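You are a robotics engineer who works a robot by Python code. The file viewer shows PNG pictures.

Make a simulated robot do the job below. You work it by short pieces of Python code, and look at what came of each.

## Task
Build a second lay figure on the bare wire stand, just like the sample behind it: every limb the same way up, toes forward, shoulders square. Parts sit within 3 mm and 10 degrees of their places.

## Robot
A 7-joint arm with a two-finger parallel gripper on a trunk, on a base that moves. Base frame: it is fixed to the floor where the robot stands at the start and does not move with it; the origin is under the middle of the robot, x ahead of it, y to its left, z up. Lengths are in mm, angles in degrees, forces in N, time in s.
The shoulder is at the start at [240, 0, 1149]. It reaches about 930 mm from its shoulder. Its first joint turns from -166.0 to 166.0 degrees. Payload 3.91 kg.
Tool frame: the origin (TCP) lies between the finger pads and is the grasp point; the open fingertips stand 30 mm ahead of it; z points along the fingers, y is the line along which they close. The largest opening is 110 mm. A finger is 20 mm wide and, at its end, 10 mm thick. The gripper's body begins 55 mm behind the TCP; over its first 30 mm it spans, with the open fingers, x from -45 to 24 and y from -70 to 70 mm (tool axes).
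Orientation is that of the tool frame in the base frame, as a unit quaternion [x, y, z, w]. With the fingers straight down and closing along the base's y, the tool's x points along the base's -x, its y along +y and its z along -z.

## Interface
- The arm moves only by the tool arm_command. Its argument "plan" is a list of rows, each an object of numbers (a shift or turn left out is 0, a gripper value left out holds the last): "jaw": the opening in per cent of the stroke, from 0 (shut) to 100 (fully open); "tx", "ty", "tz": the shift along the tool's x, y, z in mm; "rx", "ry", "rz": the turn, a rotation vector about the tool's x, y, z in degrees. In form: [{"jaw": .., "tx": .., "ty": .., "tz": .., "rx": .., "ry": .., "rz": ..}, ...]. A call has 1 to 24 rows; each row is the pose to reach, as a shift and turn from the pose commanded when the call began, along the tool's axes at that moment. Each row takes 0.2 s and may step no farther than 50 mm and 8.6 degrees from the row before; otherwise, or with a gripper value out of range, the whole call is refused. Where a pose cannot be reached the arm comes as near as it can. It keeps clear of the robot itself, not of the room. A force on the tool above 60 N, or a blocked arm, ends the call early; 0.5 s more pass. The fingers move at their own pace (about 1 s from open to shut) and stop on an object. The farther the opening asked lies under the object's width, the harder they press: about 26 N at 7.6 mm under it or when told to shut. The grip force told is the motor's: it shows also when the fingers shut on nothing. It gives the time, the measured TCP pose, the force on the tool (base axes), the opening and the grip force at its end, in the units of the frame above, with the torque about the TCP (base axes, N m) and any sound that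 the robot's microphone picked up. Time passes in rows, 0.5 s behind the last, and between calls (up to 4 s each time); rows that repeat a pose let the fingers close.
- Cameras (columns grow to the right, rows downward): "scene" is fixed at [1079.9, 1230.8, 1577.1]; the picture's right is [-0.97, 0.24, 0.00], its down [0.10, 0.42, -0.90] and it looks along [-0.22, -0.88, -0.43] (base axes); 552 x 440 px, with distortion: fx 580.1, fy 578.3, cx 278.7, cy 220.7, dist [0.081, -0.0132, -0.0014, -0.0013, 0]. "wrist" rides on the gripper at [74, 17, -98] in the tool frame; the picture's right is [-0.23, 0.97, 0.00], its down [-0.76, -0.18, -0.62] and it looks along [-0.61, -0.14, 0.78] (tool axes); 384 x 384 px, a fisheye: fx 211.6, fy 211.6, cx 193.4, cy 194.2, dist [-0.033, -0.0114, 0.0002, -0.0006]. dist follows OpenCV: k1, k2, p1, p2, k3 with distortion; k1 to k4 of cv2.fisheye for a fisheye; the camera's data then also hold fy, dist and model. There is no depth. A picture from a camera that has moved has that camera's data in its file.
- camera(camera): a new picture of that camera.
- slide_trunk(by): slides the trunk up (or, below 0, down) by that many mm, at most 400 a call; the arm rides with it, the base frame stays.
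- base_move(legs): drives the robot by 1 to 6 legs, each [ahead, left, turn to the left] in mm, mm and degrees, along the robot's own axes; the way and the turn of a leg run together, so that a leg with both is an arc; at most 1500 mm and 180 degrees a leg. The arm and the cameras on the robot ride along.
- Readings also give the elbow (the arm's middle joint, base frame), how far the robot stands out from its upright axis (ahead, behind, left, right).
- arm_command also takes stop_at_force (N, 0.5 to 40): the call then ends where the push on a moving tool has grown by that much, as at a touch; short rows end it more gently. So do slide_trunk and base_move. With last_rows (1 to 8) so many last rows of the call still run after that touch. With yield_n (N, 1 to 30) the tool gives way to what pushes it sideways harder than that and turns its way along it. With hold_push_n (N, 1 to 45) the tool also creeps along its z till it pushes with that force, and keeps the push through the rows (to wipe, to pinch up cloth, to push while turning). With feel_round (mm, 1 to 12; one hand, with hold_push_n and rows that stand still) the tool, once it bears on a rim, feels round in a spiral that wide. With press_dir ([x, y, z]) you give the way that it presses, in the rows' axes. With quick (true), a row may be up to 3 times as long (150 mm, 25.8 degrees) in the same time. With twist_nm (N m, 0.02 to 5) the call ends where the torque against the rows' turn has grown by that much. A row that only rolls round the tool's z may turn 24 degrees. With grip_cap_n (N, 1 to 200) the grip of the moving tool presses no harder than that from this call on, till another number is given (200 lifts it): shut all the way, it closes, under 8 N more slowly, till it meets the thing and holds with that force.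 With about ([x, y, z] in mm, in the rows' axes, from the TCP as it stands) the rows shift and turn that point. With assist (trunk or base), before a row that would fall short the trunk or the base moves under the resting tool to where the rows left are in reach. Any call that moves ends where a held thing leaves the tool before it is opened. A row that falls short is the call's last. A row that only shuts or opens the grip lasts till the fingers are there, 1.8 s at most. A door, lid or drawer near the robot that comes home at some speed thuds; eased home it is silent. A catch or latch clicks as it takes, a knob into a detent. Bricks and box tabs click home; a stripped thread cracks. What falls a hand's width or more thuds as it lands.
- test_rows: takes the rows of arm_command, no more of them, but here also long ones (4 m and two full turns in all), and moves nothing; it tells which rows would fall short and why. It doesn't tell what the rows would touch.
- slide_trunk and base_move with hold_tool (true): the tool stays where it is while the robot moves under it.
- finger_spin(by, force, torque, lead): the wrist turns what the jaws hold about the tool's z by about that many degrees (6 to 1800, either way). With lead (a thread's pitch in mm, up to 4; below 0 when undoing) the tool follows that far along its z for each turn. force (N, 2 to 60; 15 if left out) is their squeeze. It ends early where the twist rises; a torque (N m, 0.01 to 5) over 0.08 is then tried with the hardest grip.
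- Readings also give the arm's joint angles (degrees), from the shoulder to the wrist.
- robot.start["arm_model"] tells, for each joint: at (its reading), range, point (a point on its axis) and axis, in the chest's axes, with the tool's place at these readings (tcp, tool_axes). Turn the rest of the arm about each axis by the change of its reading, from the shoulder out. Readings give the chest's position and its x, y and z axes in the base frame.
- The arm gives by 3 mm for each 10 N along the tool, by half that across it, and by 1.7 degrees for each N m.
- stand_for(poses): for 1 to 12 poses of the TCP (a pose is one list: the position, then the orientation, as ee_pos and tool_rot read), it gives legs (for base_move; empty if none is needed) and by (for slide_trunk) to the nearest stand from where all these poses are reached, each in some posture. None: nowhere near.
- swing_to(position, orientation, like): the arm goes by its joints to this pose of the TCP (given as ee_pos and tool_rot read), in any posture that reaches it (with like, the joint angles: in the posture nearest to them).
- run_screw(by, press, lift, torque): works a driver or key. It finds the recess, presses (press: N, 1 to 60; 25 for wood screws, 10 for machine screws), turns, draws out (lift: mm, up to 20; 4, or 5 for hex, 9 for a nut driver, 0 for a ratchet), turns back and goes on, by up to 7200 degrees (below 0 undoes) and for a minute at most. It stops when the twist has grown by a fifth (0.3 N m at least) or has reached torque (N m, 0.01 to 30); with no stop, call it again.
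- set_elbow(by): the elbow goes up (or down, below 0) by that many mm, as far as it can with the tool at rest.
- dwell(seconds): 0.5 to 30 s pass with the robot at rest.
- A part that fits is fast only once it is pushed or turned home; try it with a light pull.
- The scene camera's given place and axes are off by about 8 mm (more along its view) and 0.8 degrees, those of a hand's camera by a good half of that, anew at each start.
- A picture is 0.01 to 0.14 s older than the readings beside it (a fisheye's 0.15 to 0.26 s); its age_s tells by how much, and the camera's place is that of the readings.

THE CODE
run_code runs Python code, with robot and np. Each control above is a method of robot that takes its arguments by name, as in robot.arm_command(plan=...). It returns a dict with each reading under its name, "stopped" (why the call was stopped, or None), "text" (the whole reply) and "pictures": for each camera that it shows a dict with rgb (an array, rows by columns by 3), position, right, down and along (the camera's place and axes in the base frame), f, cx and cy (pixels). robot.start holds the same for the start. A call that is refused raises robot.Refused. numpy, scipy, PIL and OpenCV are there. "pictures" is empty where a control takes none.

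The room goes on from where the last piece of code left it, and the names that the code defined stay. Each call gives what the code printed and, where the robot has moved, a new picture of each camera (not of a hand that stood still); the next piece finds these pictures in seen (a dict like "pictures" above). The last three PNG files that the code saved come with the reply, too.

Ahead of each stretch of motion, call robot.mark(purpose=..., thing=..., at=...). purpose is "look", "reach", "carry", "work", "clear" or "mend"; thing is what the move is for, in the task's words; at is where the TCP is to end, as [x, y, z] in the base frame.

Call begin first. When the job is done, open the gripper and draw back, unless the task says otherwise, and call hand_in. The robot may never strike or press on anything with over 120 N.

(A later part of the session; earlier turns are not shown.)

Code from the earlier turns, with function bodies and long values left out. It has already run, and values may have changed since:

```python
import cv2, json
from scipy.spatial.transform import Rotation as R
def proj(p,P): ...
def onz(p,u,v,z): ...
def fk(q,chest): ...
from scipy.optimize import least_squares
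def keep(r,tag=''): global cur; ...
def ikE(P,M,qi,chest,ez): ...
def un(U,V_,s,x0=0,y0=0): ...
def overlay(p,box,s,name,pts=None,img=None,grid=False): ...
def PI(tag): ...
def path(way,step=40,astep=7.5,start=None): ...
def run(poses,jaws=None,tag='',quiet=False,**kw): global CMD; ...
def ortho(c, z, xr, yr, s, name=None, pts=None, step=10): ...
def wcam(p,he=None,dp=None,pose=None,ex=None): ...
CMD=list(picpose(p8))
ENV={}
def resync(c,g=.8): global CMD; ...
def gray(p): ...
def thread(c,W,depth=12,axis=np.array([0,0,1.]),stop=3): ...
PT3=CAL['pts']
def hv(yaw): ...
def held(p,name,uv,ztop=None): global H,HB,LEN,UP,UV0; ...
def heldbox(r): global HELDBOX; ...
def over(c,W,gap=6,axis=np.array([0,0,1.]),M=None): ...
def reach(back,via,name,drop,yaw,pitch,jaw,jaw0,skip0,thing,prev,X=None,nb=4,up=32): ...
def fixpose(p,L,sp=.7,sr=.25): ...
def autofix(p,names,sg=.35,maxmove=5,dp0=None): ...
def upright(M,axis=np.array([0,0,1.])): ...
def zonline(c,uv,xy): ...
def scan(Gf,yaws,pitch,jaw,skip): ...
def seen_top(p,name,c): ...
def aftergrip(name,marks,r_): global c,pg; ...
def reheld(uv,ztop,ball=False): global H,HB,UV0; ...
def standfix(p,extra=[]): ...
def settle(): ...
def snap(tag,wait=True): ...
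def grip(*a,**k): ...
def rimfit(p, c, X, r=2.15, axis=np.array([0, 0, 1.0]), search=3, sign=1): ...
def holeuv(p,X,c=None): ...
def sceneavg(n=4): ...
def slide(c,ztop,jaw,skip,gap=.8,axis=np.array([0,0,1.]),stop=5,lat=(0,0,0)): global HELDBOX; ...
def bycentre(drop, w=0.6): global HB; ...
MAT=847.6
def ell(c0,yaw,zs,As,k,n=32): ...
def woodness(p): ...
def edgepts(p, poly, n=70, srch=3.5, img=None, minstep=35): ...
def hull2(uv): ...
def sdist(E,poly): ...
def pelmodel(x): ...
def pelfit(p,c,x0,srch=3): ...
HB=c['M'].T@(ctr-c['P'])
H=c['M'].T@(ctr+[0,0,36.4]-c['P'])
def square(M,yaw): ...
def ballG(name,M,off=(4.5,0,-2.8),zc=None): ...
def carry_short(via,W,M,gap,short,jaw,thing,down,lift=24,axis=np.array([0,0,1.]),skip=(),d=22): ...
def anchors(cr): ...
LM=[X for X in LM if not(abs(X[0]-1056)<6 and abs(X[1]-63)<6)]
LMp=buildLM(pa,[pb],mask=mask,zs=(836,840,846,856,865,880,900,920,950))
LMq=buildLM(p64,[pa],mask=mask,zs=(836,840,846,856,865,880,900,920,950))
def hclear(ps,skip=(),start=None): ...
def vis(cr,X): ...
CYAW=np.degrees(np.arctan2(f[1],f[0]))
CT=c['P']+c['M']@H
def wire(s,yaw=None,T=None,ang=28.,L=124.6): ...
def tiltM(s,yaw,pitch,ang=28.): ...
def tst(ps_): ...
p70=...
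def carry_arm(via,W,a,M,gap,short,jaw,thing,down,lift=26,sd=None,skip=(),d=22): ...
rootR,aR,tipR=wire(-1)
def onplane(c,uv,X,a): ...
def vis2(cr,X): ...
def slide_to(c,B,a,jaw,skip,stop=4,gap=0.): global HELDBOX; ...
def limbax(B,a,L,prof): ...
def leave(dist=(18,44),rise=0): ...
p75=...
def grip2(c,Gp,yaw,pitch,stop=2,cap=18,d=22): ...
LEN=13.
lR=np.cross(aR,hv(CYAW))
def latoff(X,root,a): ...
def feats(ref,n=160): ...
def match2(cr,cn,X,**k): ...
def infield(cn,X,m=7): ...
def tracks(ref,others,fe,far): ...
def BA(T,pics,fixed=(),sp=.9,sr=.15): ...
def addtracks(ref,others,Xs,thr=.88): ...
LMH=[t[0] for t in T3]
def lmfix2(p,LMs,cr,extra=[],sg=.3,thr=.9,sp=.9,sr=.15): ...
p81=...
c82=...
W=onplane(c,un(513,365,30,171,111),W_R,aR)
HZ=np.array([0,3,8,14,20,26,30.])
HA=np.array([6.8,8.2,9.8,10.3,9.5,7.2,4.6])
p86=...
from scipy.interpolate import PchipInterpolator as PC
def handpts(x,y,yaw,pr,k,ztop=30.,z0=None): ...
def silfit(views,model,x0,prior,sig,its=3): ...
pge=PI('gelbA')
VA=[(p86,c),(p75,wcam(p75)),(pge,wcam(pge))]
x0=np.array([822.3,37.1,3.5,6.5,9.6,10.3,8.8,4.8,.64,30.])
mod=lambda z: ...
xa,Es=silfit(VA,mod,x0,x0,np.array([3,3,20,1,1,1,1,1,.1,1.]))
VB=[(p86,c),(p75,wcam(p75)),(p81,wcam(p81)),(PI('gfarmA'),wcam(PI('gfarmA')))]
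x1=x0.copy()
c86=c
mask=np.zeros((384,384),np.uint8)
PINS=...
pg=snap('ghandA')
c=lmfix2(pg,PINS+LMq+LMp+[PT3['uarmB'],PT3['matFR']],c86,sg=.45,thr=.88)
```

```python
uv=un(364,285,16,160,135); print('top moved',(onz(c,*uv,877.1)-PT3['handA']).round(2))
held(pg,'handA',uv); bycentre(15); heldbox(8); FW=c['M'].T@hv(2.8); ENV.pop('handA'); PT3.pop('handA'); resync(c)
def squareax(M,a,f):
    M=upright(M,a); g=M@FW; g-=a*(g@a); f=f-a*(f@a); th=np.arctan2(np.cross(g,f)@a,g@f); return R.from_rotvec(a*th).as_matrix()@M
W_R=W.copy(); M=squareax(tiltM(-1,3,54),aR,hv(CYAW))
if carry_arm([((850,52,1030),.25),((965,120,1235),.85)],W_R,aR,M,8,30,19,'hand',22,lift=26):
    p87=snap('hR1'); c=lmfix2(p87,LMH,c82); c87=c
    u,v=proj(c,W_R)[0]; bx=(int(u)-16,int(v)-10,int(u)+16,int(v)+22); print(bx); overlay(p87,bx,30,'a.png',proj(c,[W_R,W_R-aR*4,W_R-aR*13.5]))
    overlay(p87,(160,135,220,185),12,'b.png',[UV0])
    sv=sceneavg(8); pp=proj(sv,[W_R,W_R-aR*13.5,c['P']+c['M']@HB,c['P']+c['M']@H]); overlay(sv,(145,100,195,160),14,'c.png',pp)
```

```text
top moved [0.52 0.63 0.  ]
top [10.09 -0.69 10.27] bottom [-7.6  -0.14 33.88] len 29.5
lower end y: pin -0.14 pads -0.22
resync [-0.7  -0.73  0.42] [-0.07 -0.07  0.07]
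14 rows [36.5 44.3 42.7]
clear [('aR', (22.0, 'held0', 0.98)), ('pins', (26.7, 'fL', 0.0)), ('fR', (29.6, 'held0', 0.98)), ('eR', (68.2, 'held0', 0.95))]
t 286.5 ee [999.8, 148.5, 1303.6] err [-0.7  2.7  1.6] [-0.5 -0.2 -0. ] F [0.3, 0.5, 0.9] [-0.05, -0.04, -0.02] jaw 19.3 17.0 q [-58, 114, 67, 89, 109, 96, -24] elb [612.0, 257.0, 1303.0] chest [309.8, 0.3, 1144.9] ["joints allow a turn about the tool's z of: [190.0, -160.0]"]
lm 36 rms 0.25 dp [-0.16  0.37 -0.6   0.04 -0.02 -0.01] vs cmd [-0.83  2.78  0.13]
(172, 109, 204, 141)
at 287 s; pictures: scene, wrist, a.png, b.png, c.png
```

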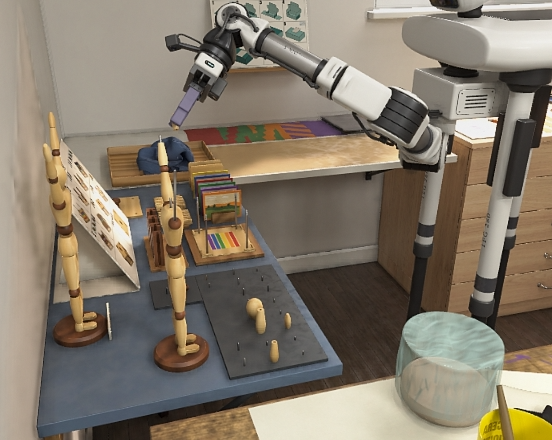

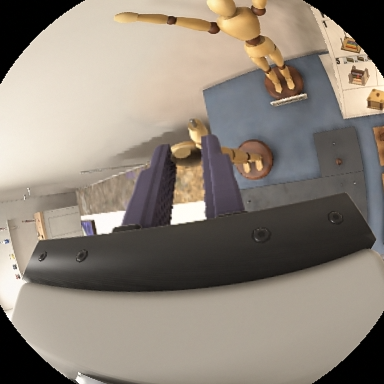

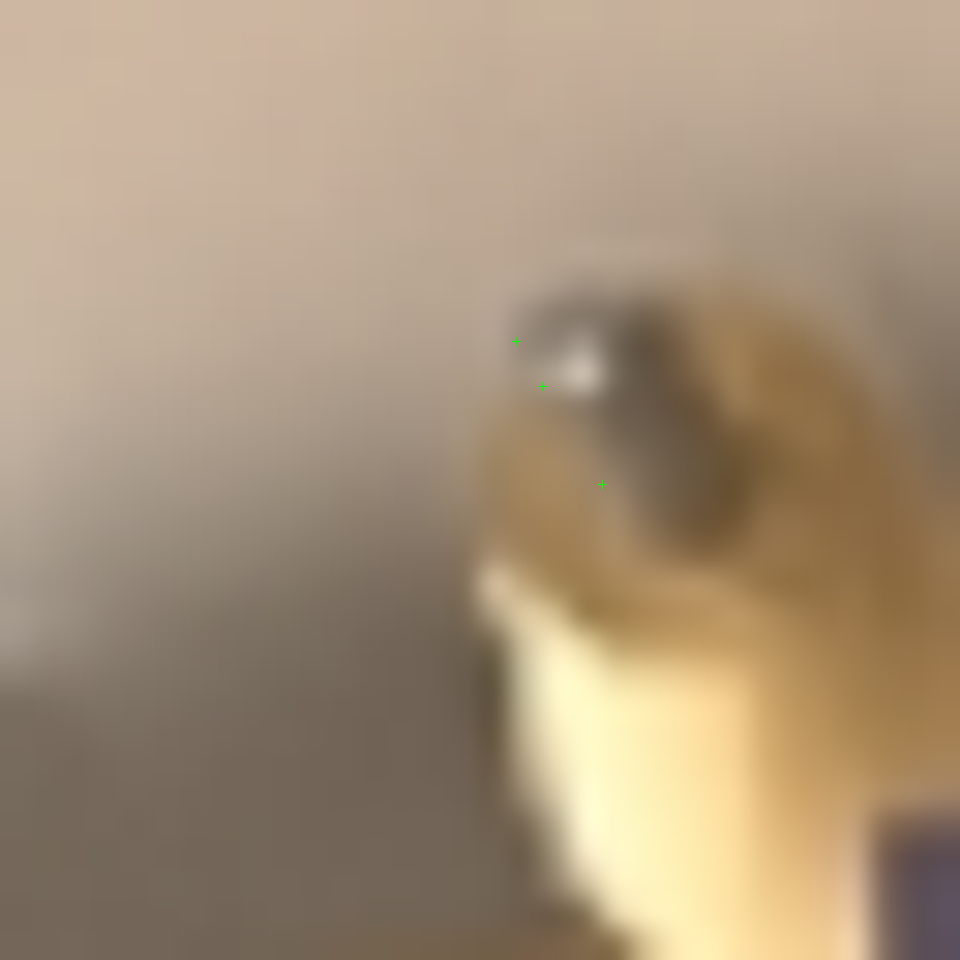

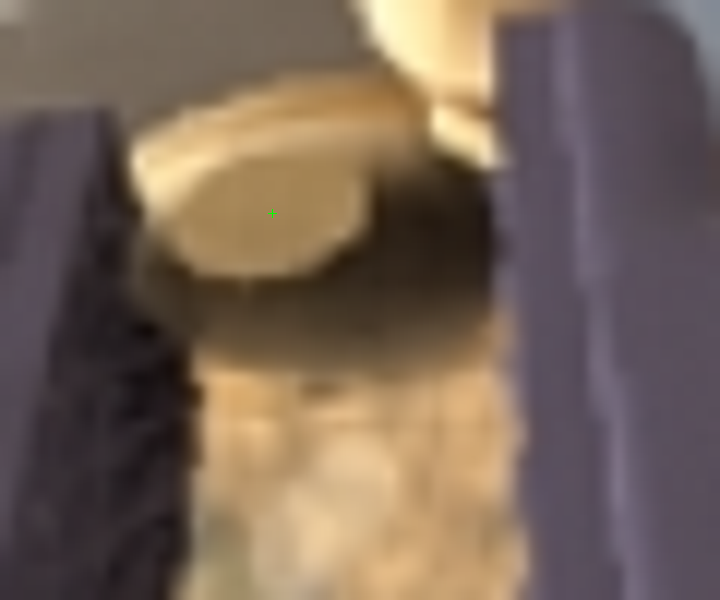

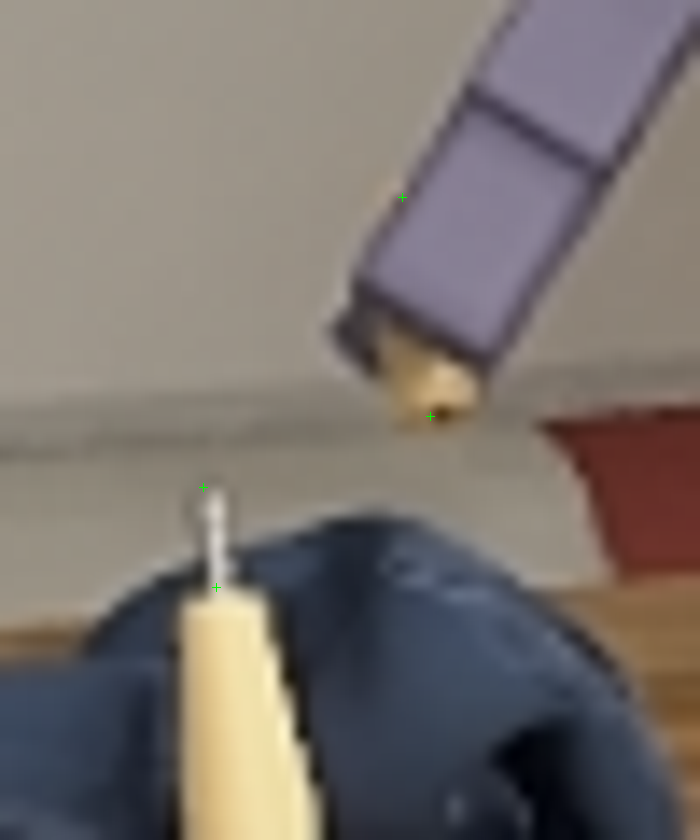

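```python
W=onplane(c,un(595,346,30,172,109),W_R,aR); Wb=onplane(c,un(682,488,30,172,109),W_R-aR*13.5,aR); print((W-W_R).round(2),latoff(Wb,W_R,aR).round(2))
W=W+.5*latoff(Wb,W,aR)
r=over(c,W,gap=5.5,axis=aR,M=M)
p88=snap('hR2'); c=lmfix2(p88,LMH,c87); bot=c['P']+c['M']@HB; print('bottom-tip',latoff(bot,W,aR).round(2),((bot-W)@aR).round(2),'tilt',np.degrees(np.cross(aR,c['M']@(H-HB)/LEN)).round(2))
sv=sceneavg(10); pp=proj(sv,[W,W-aR*13.5,bot,c['P']+c['M']@H]); overlay(sv,(143,113,177,155),22,'c.png',pp)
```

```text
[-0.47 -1.73 -0.9 ] [-0.47 -1.89 -0.99]
lm 36 rms 0.29 dp [ 0.08  0.15 -1.29  0.05 -0.04 -0.09] vs cmd [-0.54  3.08 -1.06]
bottom-tip [ 0.36 -0.32 -0.18] 4.33 tilt [-0.12 -0.06 -0.03]
at 288 s; pictures: scene, wrist, c.png
```

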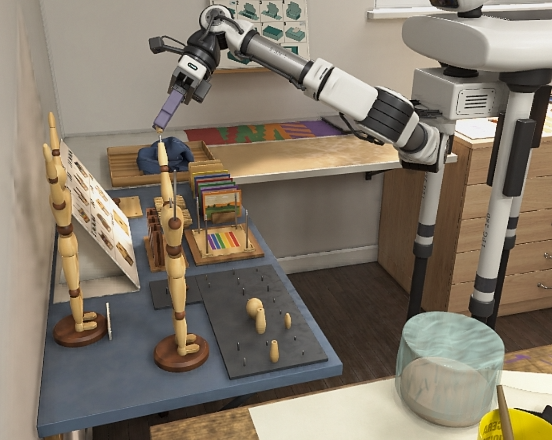

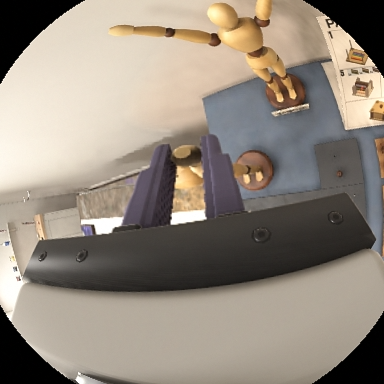

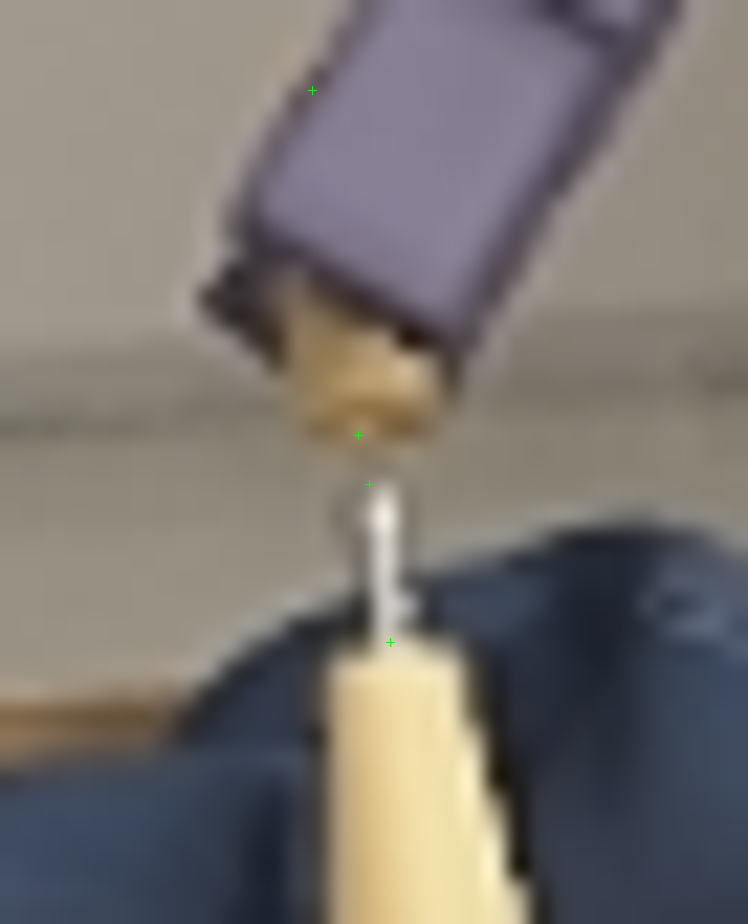

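```python
r=thread(c,W+[.3,0,0],depth=14,axis=aR,stop=3.5)
p89=snap('hR3',wait=False); c88=wcam(p88); c=lmfix2(p89,LMH,c88); bot=c['P']+c['M']@HB; print('bottom-tip',latoff(bot,W,aR).round(2),((bot-W)@aR).round(2))
sv=sceneavg(10); pp=proj(sv,[W,W-aR*13.5,bot,c['P']+c['M']@H]); overlay(sv,(143,113,177,155),22,'c.png',pp)
overlay(p89,(160,135,220,185),12,'b.png',[UV0])
```

```text
lateral [-0.06  0.33  0.17] gap 4.3
STOPPED clock: 290.1
ee_pos: [1029.8, 150.5, 1293.4]
tool_rot: [0.92, -0.049, 0.301, -0.245]
wrist_force: [-0.3, -0.2, 0.8]
moment: [-0.02, -0.03, -0.02]
grip_width: 19.3
finger_force: 17.1
joint angles: [-53.7, 113.3, 70.4, 83.7, 111.1, 93.7, -22.4]
elbow: [630.6, 244.4, 1299.1]
joints allow a turn about the tool's z of: [190.0, -160.0]
trunk travel left (down, up): [-661.0, 22.0]
robot x, y, heading: [171.4, -1.3, -0.1]
stands out: [886.0, 340.0, 340.0, 340.0]
chest position: [309.7, 0.2, 1144.9]
chest axes: [[1.0, 0.0001, 0.0002], [-0.0001, 1.0, 0.0001], [-0.0002, -0.0001, 1.0]]
stopped in row 6: the force on the tool changed by as much as was asked; the commanded pose now lies on the row's line, as far along as the tool got
lm 35 rms 0.24 dp [-0.22 -0.21 -1.02  0.04  0.01 -0.02] vs cmd [ 0.22 -0.82 -0.89]
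bottom-tip [ 0.44 -0.57 -0.31] -1.29
at 290 s; pictures: scene, wrist, c.png, b.png
```

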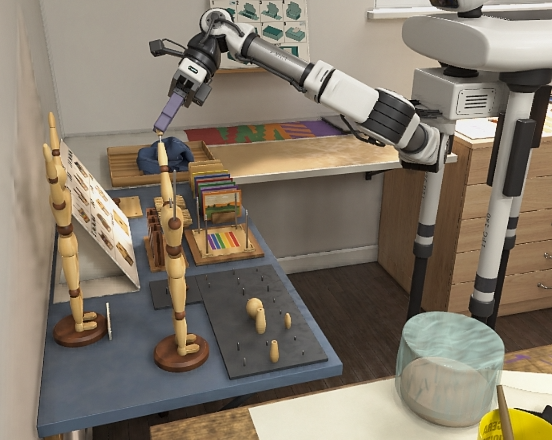

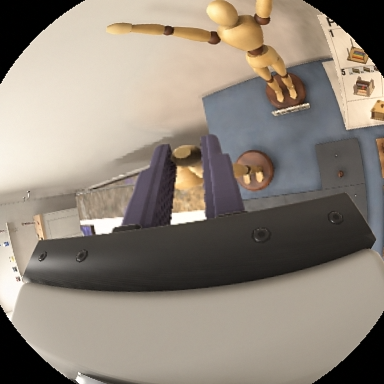

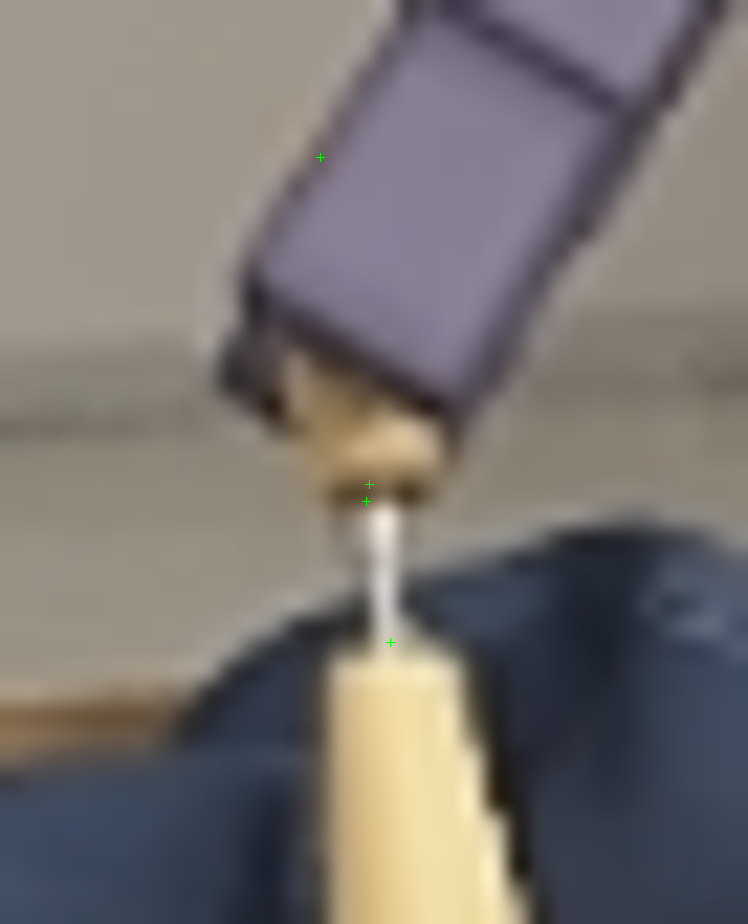

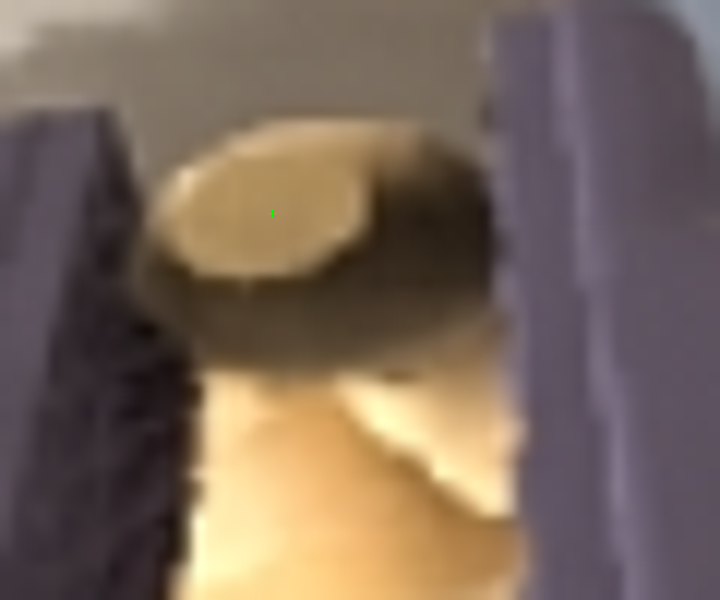

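```python
def retry(sh,a,depth,thing,stop=3.5):
    P0=CMD[0].copy(); robot.mark(purpose='mend',thing=thing,at=(P0+sh-a*depth).tolist())
    return run([(P0+a*1.5+sh*.5,CMD[1]),(P0+a*1.5+sh,CMD[1])]+path([(P0+sh-a*depth,CMD[1],2.5)],start=(P0+a*1.5+sh,CMD[1])),stop_at_force=stop)
r=retry(1.1*lR,aR,12.7,'hand')
p90=snap('hR4',wait=False); c=lmfix2(p90,LMH,c88); bot=c['P']+c['M']@HB; print('bottom-tip',latoff(bot,W,aR).round(2),((bot-W)@aR).round(2))
sv=sceneavg(10); pp=proj(sv,[W,W-aR*13.5,bot,c['P']+c['M']@H]); overlay(sv,(143,113,177,155),22,'c.png',pp)
```

```text
t 292.0 ee [1028.7, 156.4, 1282.3] err [-0.7 -1.  -0.4] [0.3 0.2 0. ] F [0.5, -0.8, -1.1] [0.01, 0.01, 0.01] jaw 19.3 16.7 q [-55, 112, 71, 85, 112, 93, -23] elb [627.0, 248.0, 1294.0] chest [309.9, 0.3, 1144.9] ["joints allow a turn about the tool's z of: [190.0, -160.0]"]
lm 37 rms 0.27 dp [ 0.27 -0.12  0.74 -0.09 -0.01 -0.13] vs cmd [ 0.13 -0.54 -0.05]
bottom-tip [0.24 0.95 0.49] -13.39
at 292 s; pictures: scene, wrist, c.png
```

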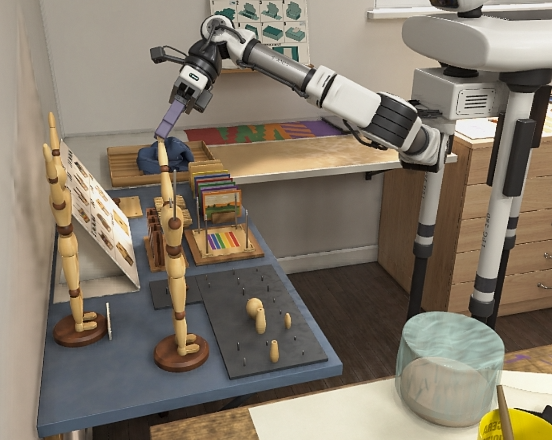

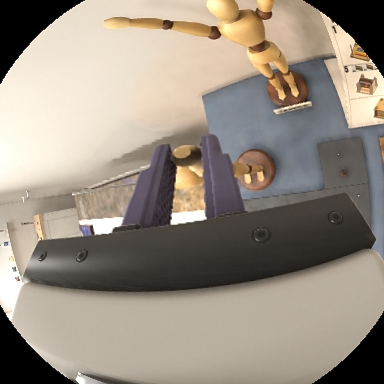

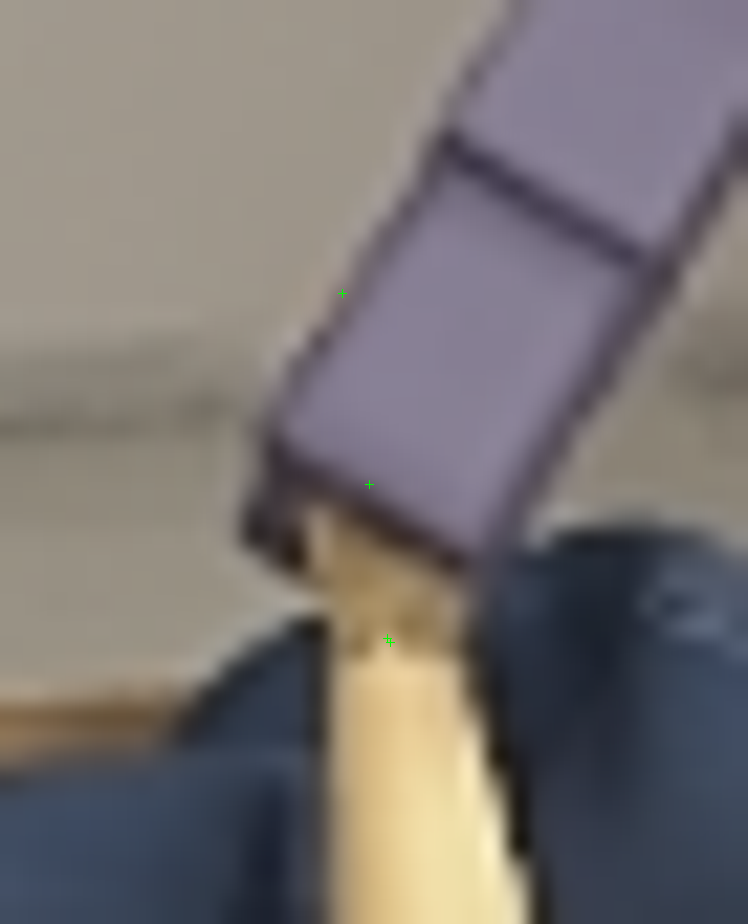

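```python
ENV['hR']=limbax(rootR+aR*111,aR,30,[6.5,9.5,10.3,9.3,4.5])
scan(lambda M_:PT3['uarmB']+[0,0,-29],[-55,-45,-38],42,32,('uarmB',))
p91=reach(leave((16,44)),[(np.array([905,215,1110.]),-15,43,12)],'uarmB',29,-45,42,33,30,('aR',),'upper arm','hand',up=36,nb=3)
if p91:
    c=autofix(p91,['uarmB','farmB','elbB']); seen_top(p91,'uarmB',c)
    sv=sceneavg(6); overlay(sv,(30,100,210,250),6,'c.png')
```

```text
-55 clear [('head', (11.6, 'fL', 0.67)), ('handB', (14.9, 'gL', 0.67)), ('farmB', (16.0, 'rail', 0.67))]
-45 clear [('head', (7.5, 'fL', 0.67)), ('handB', (13.3, 'gL', 0.67)), ('farmB', (17.1, 'rail', 0.67))]
-38 clear [('head', (4.7, 'fL', 0.67)), ('handB', (13.6, 'gL', 0.67)), ('pins', (22.4, 'gR', 0.67))]
clear [('hR', (-3.3, 'held1', 0.11)), ('fR', (-2.1, 'held0', 0.0)), ('eR', (40.5, 'held0', 0.0)), ('uR', (53.8, 'held0', 0.0))]
clear [('uarmB', (-6.0, 'held0', 0.94)), ('head', (7.5, 'fL', 0.97)), ('handB', (13.0, 'gL', 0.97)), ('farmB', (17.1, 'rail', 0.97))]
at 292 s; pictures: none, as the robot has not moved
```

```python
HELDBOX={}
p91=reach(leave((16,44)),[(np.array([905,225,1110.]),-15,43,12)],'uarmB',29,-45,42,33,30,('aR',),'upper arm','hand',up=36,nb=3)
if p91:
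    c=autofix(p91,['uarmB','farmB','elbB']); seen_top(p91,'uarmB',c)
    sv=sceneavg(6); overlay(sv,(30,100,210,250),6,'c.png')
```

```text
clear [('hR', (3.4, 'fR', 0.0)), ('fR', (11.3, 'fR', 0.0)), ('eR', (48.6, 'fR', 0.0)), ('uR', (61.1, 'fL', 0.0))]
clear [('uarmB', (5.5, 'fL', 0.97)), ('head', (7.5, 'fL', 0.97)), ('handB', (13.0, 'gL', 0.97)), ('farmB', (17.1, 'rail', 0.97))]
t 295.8 ee [849.2, 258.4, 923.9] err [-3.2 -0.6  1.6] [-0.   0.2 -0.1] F [0.3, -0.9, 0.6] [0.06, -0.02, 0.0] jaw 33.2 0.1 q [-98, 57, 75, 103, 85, 77, 47] elb [400.0, 308.0, 956.0] chest [309.8, 0.3, 1145.0] ["joints allow a turn about the tool's z of: [120.0, -220.0]"]
skip farmB
dp [-0.3  -0.21 -0.25  0.04  0.03  0.01] res [[0.03, -0.01], [-0.01, 0.04]]
uarmB seen [ 0. -0.  0.]
at 296 s; pictures: scene, wrist, a.png, c.png
```

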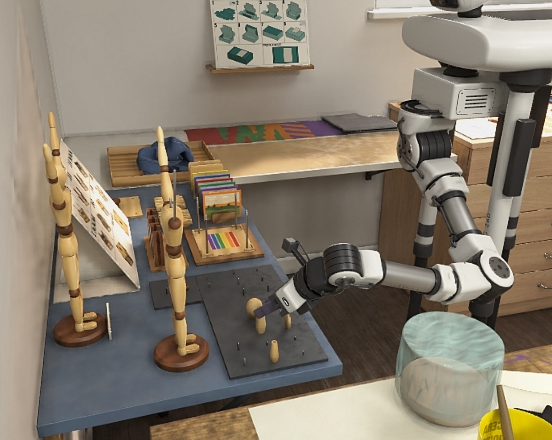

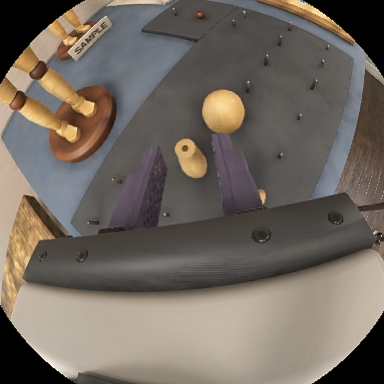

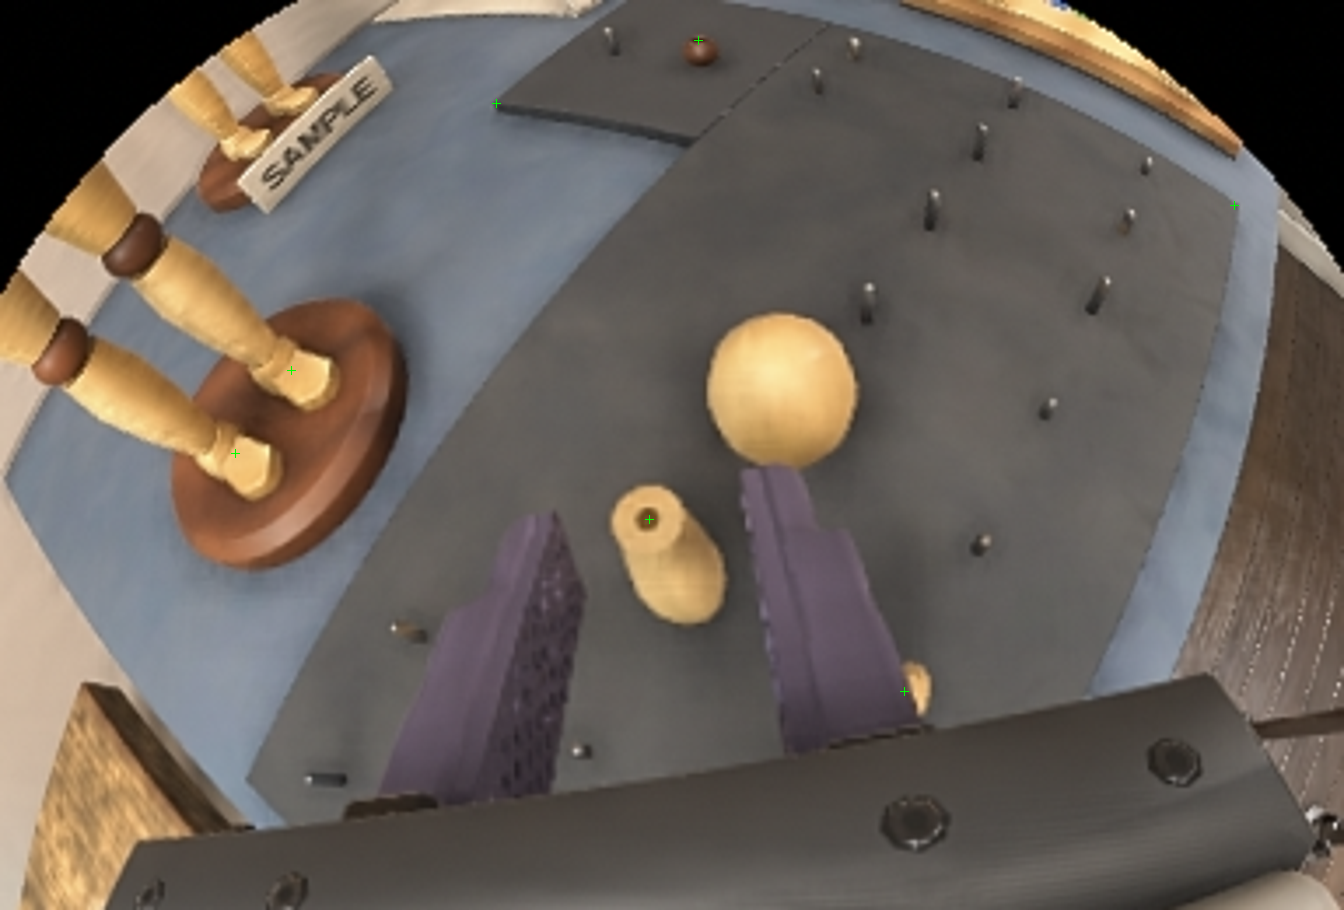

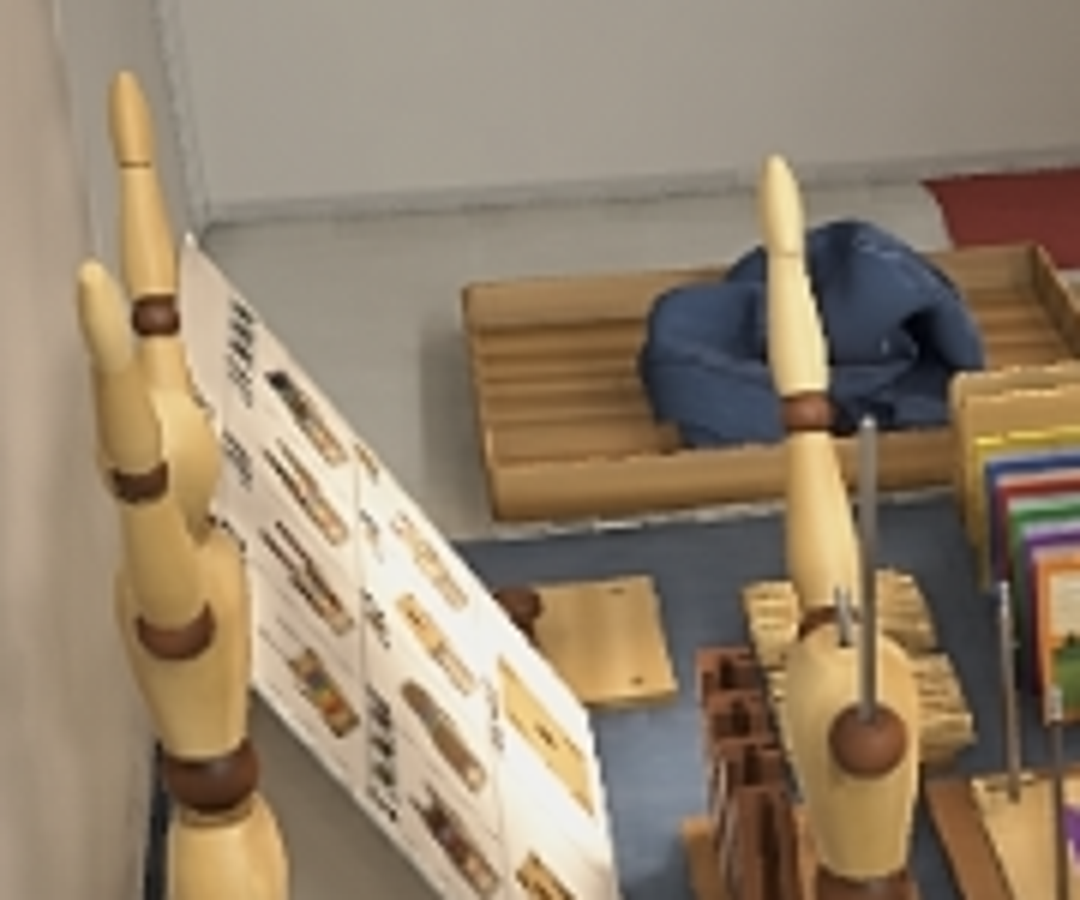

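```python
print({k:cur[k] for k in cur if k not in('pictures','text')})
overlay(sv,(270,200,552,440),4,'a.png')
```

```text
{'stopped': None, 'clock': 296.3, 'ee_pos': [849.0, 258.9, 923.4], 'tool_rot': [0.845, -0.349, 0.373, 0.156], 'wrist_force': [-0.3, 0.4, -0.8], 'mean force': [-0.03, 0.15, 0.36], 'moment': [-0.02, 0.0, 0.0], 'grip_width': 33.2, 'finger_force': 0.1, 'joint angles': [-97.9, 56.7, 74.8, 103.3, 85.4, 77.2, 47.3], 'elbow': [403.9, 308.9, 956.7], 'trunk travel left (down, up)': [-661.0, 22.0], 'robot x, y, heading': [171.4, -1.3, -0.1], 'stands out': [719.0, 340.0, 423.0, 340.0], 'chest position': [309.8, 0.3, 1145.0], 'chest axes': [[1.0, 0.0, 0.0], [0.0, 1.0, 0.0], [0.0, 0.0, 1.0]]}
at 296 s; pictures: a.png
```

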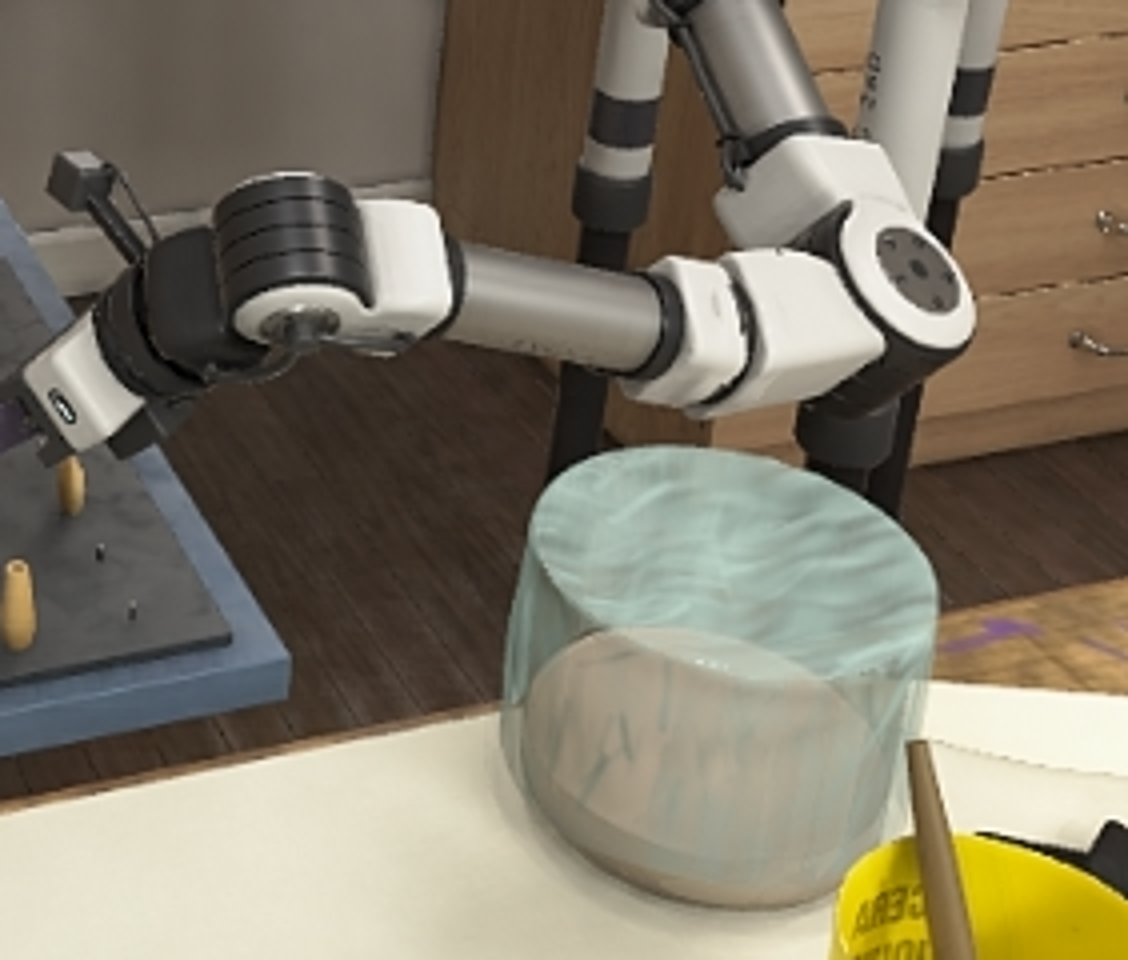

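```python
S=lambda U,V_: un(U,V_,4,270,200)
for zt in(800,820,840):
    B=np.array([onz(sv,*S(*q),zt) for q in[(503,730),(545,830),(640,890),(750,908),(830,890),(912,790)]])
    f=least_squares(lambda x:np.linalg.norm(B[:,:2]-x[:2],axis=1)-x[2],[550,500,90]).x
    Tq=[(530,525),(580,465),(680,447),(800,468),(900,535),(938,605),(860,675),(700,668),(590,610)]
    g=least_squares(lambda x:np.linalg.norm(np.array([onz(sv,*S(*q),x[0]) for q in Tq])[:,:2]-f[:2],axis=1)-x[1],[930,90]).x
    print(zt,f.round(0),g.round(0)); CYL=(f[:2],g[1],g[0])
    q=np.array(cur['joint angles']); ch=np.array(cur['chest position'])
    for dz,ez in((0,None),(-36,930),(-36,915)):
        qq=q if ez is None else ikE(CMD[0]+[5,-5,dz],CMD[1],q,ch,ez)[0]; js=fk(qq,ch)[2]; Lk=js[3]+np.linspace(0,1,21)[:,None]*(js[5]-js[3])
        dh=np.linalg.norm(Lk[:,:2]-CYL[0],axis=1)-CYL[1]; dv=Lk[:,2]-CYL[2]; dd=np.hypot(np.maximum(dh,0),np.maximum(dv,0)); print('   ',dz,js[3].round(0),js[5].round(0),dd.min().round(0),Lk[dd.argmin()].round(0))
```

```text
800 [547. 447.  96.] [922.  89.]
    0 [401. 308. 955.] [ 743.  367. 1060.] 76.0 [504. 326. 987.]
    -36 [407. 291. 930.] [ 750.  362. 1024.] 60.0 [544. 319. 967.]
    -36 [415. 279. 915.] [ 750.  362. 1024.] 58.0 [549. 312. 958.]
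820 [561. 467.  93.] [939.  87.]
    0 [401. 308. 955.] [ 743.  367. 1060.] 77.0 [538. 331. 997.]
    -36 [407. 291. 930.] [ 750.  362. 1024.] 67.0 [561. 323. 972.]
    -36 [415. 279. 915.] [ 750.  362. 1024.] 69.0 [582. 321. 969.]
840 [574. 488.  91.] [956.  84.]
    0 [401. 308. 955.] [ 743.  367. 1060.] 84.0 [ 572.  337. 1008.]
    -36 [407. 291. 930.] [ 750.  362. 1024.] 79.0 [596. 330. 981.]
    -36 [415. 279. 915.] [ 750.  362. 1024.] 83.0 [599. 325. 975.]
at 296 s; pictures: none, as the robot has not moved
```

```python
c91=c
r=grip(c,PT3['uarmB']+[0,0,-29],-45,42)
pg=snap('guarmB')
PIN2=[onz(c91,*un(U,V_,3.5),z) for U,V_,z in[(868,303,856),(933,210,856),(980,142,856),(1099,295,856),(1048,407,852),(980,545,853),(818,80,854),(408,631,855),(1128,220,853)]]
c=lmfix2(pg,PIN2+LM+[PT3['elbB'],PT3['mat2'],PT3['matFR'],np.array([1020,252,872.]),np.array([1018,288,872.])],c91,sg=.45,thr=.88)
uv=holeuv(pg,PT3['uarmB'],c); print('top moved',(onz(c,*uv,PT3['uarmB'][2])-PT3['uarmB']).round(2)); held(pg,'uarmB',uv); heldbox(10); bycentre(36); ENV.pop('uarmB'); PT3.pop('uarmB'); resync(c)
overlay(pg,(130,90,250,210),7,'a.png',[uv])
```

```text
t 298.4 ee [858.0, 253.0, 886.5] err [-2.9 -0.3  1.1] [-0.1  0.6 -0. ] F [-0.1, 0.6, -0.8] [-0.04, 0.02, -0.04] jaw 20.6 16.8 q [-97, 53, 77, 101, 89, 76, 50] elb [407.0, 295.0, 936.0] chest [309.9, 0.3, 1144.5] ['mean force: [-0.03, -0.05, -0.14]', "joints allow a turn about the tool's z of: [120.0, -220.0]"]
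lm 12 rms 0.28 dp [-0.62  1.15  0.36  0.1  -0.02 -0.03] vs cmd [-2.78 -0.45  0.91]
top moved [ 0.51 -0.02  0.  ]
top [21.56 -0.6   2.47] bottom [-17.86  -0.45  37.89] len 53.0
lower end y: pin -0.45 pads -0.38
resync [-2.78 -0.45  0.91] [ 0.09  0.56 -0.11]
at 298 s; pictures: scene, wrist, a.png
```

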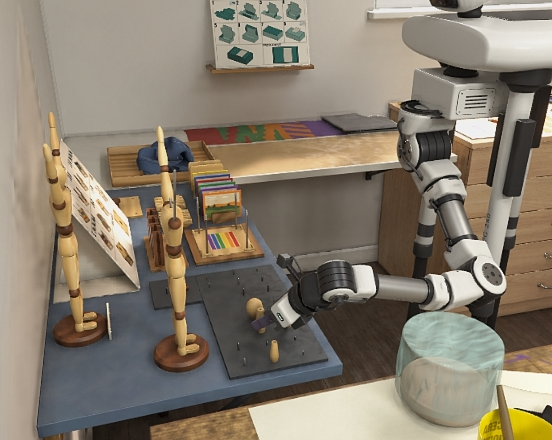

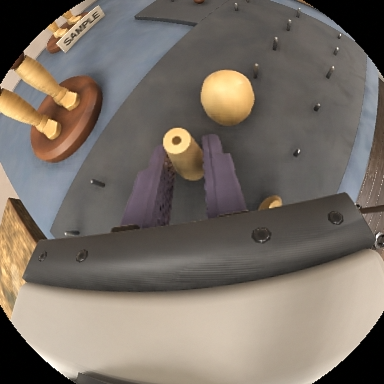

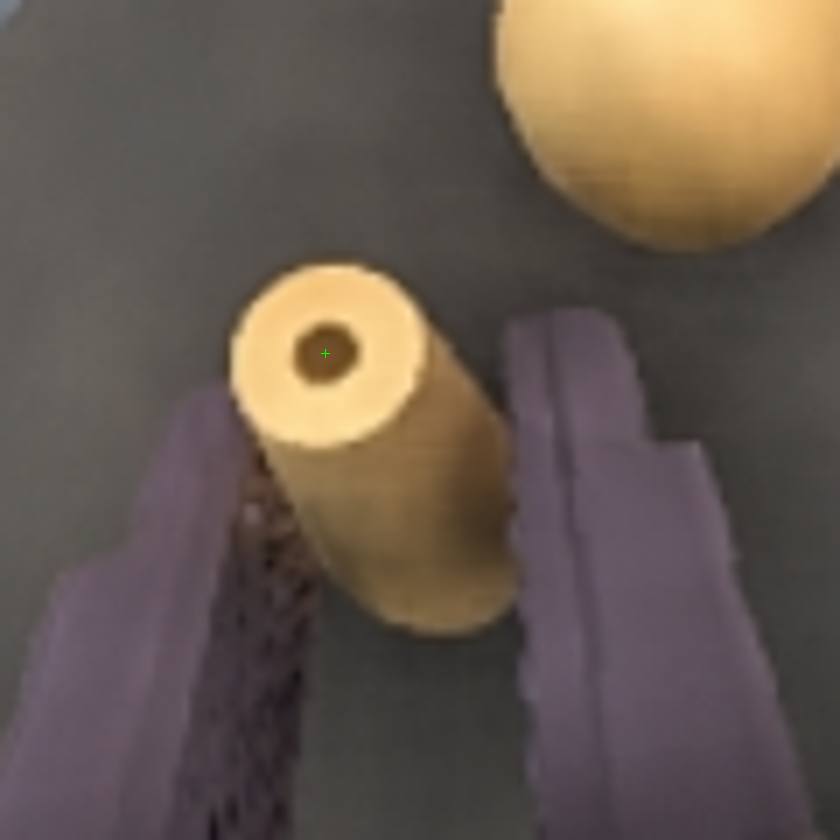

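```python
rootL,aL,tipL=wire(1); lL=np.cross(aL,hv(CYAW)); W_L=tipL+np.array([.5,-1.6,.9]); print(lL.round(2))
M=upright(tiltM(1,22,42),aL)
if carry_arm([((890,270,1020),.3),((955,350,1220),.85)],W_L,aL,M,8,38,21,'upper arm',132,lift=28):
    p92=snap('uL1'); c=lmfix2(p92,LMH,c82,thr=.85); c92=c
    overlay(p92,(0,0,384,260),3.5,'b.png',proj(c,[W_L,rootL,CT,rootR+aR*141]+LMH))
    u,v=proj(c,W_L)[0]; bx=(int(u)-16,int(v)-10,int(u)+16,int(v)+22); print(bx); overlay(p92,bx,30,'a.png',proj(c,[W_L,W_L-aL*4,W_L-aL*10,W_L-aL*30]))
    print(rimfit(p92,c,c['P']+c['M']@H,axis=aL,search=3),UV0)
    sv=sceneavg(8); pp=proj(sv,[W_L,W_L-aL*30,rootL,c['P']+c['M']@HB,c['P']+c['M']@H]); overlay(sv,(155,125,215,225),10,'c.png',pp)
```

```text
[-0.05  0.88 -0.47]
14 rows [ -4.9  44.6 -38.4]
clear [('head', (8.1, 'fL', 0.0)), ('handB', (19.7, 'gL', 0.0)), ('farmB', (20.7, 'rail', 0.0)), ('aL', (27.2, 'held0', 0.98))]
t 301.7 ee [977.2, 386.6, 1313.1] err [-0.2  1.   0.8] [-0.2  0.2  0.1] F [0.2, -0.2, -0.2] [-0.02, 0.01, 0.02] jaw 20.6 16.5 q [-72, 104, 56, 60, 85, 81, -27] elb [549.0, 317.0, 1246.0] chest [309.9, 0.3, 1144.5] ["joints allow a turn about the tool's z of: [200.0, -140.0]"]
lm 3 rms 0.75 dp [ 0.04 -1.73  0.23 -0.42 -0.03 -0.2 ] vs cmd [ 0.5  -0.67  0.91]
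(185, 116, 217, 148)
(np.float64(176.2114725499714), np.float64(140.17580264306696)) [176.08647255 140.05080264]
at 302 s; pictures: scene, wrist, b.png, a.png, c.png
```

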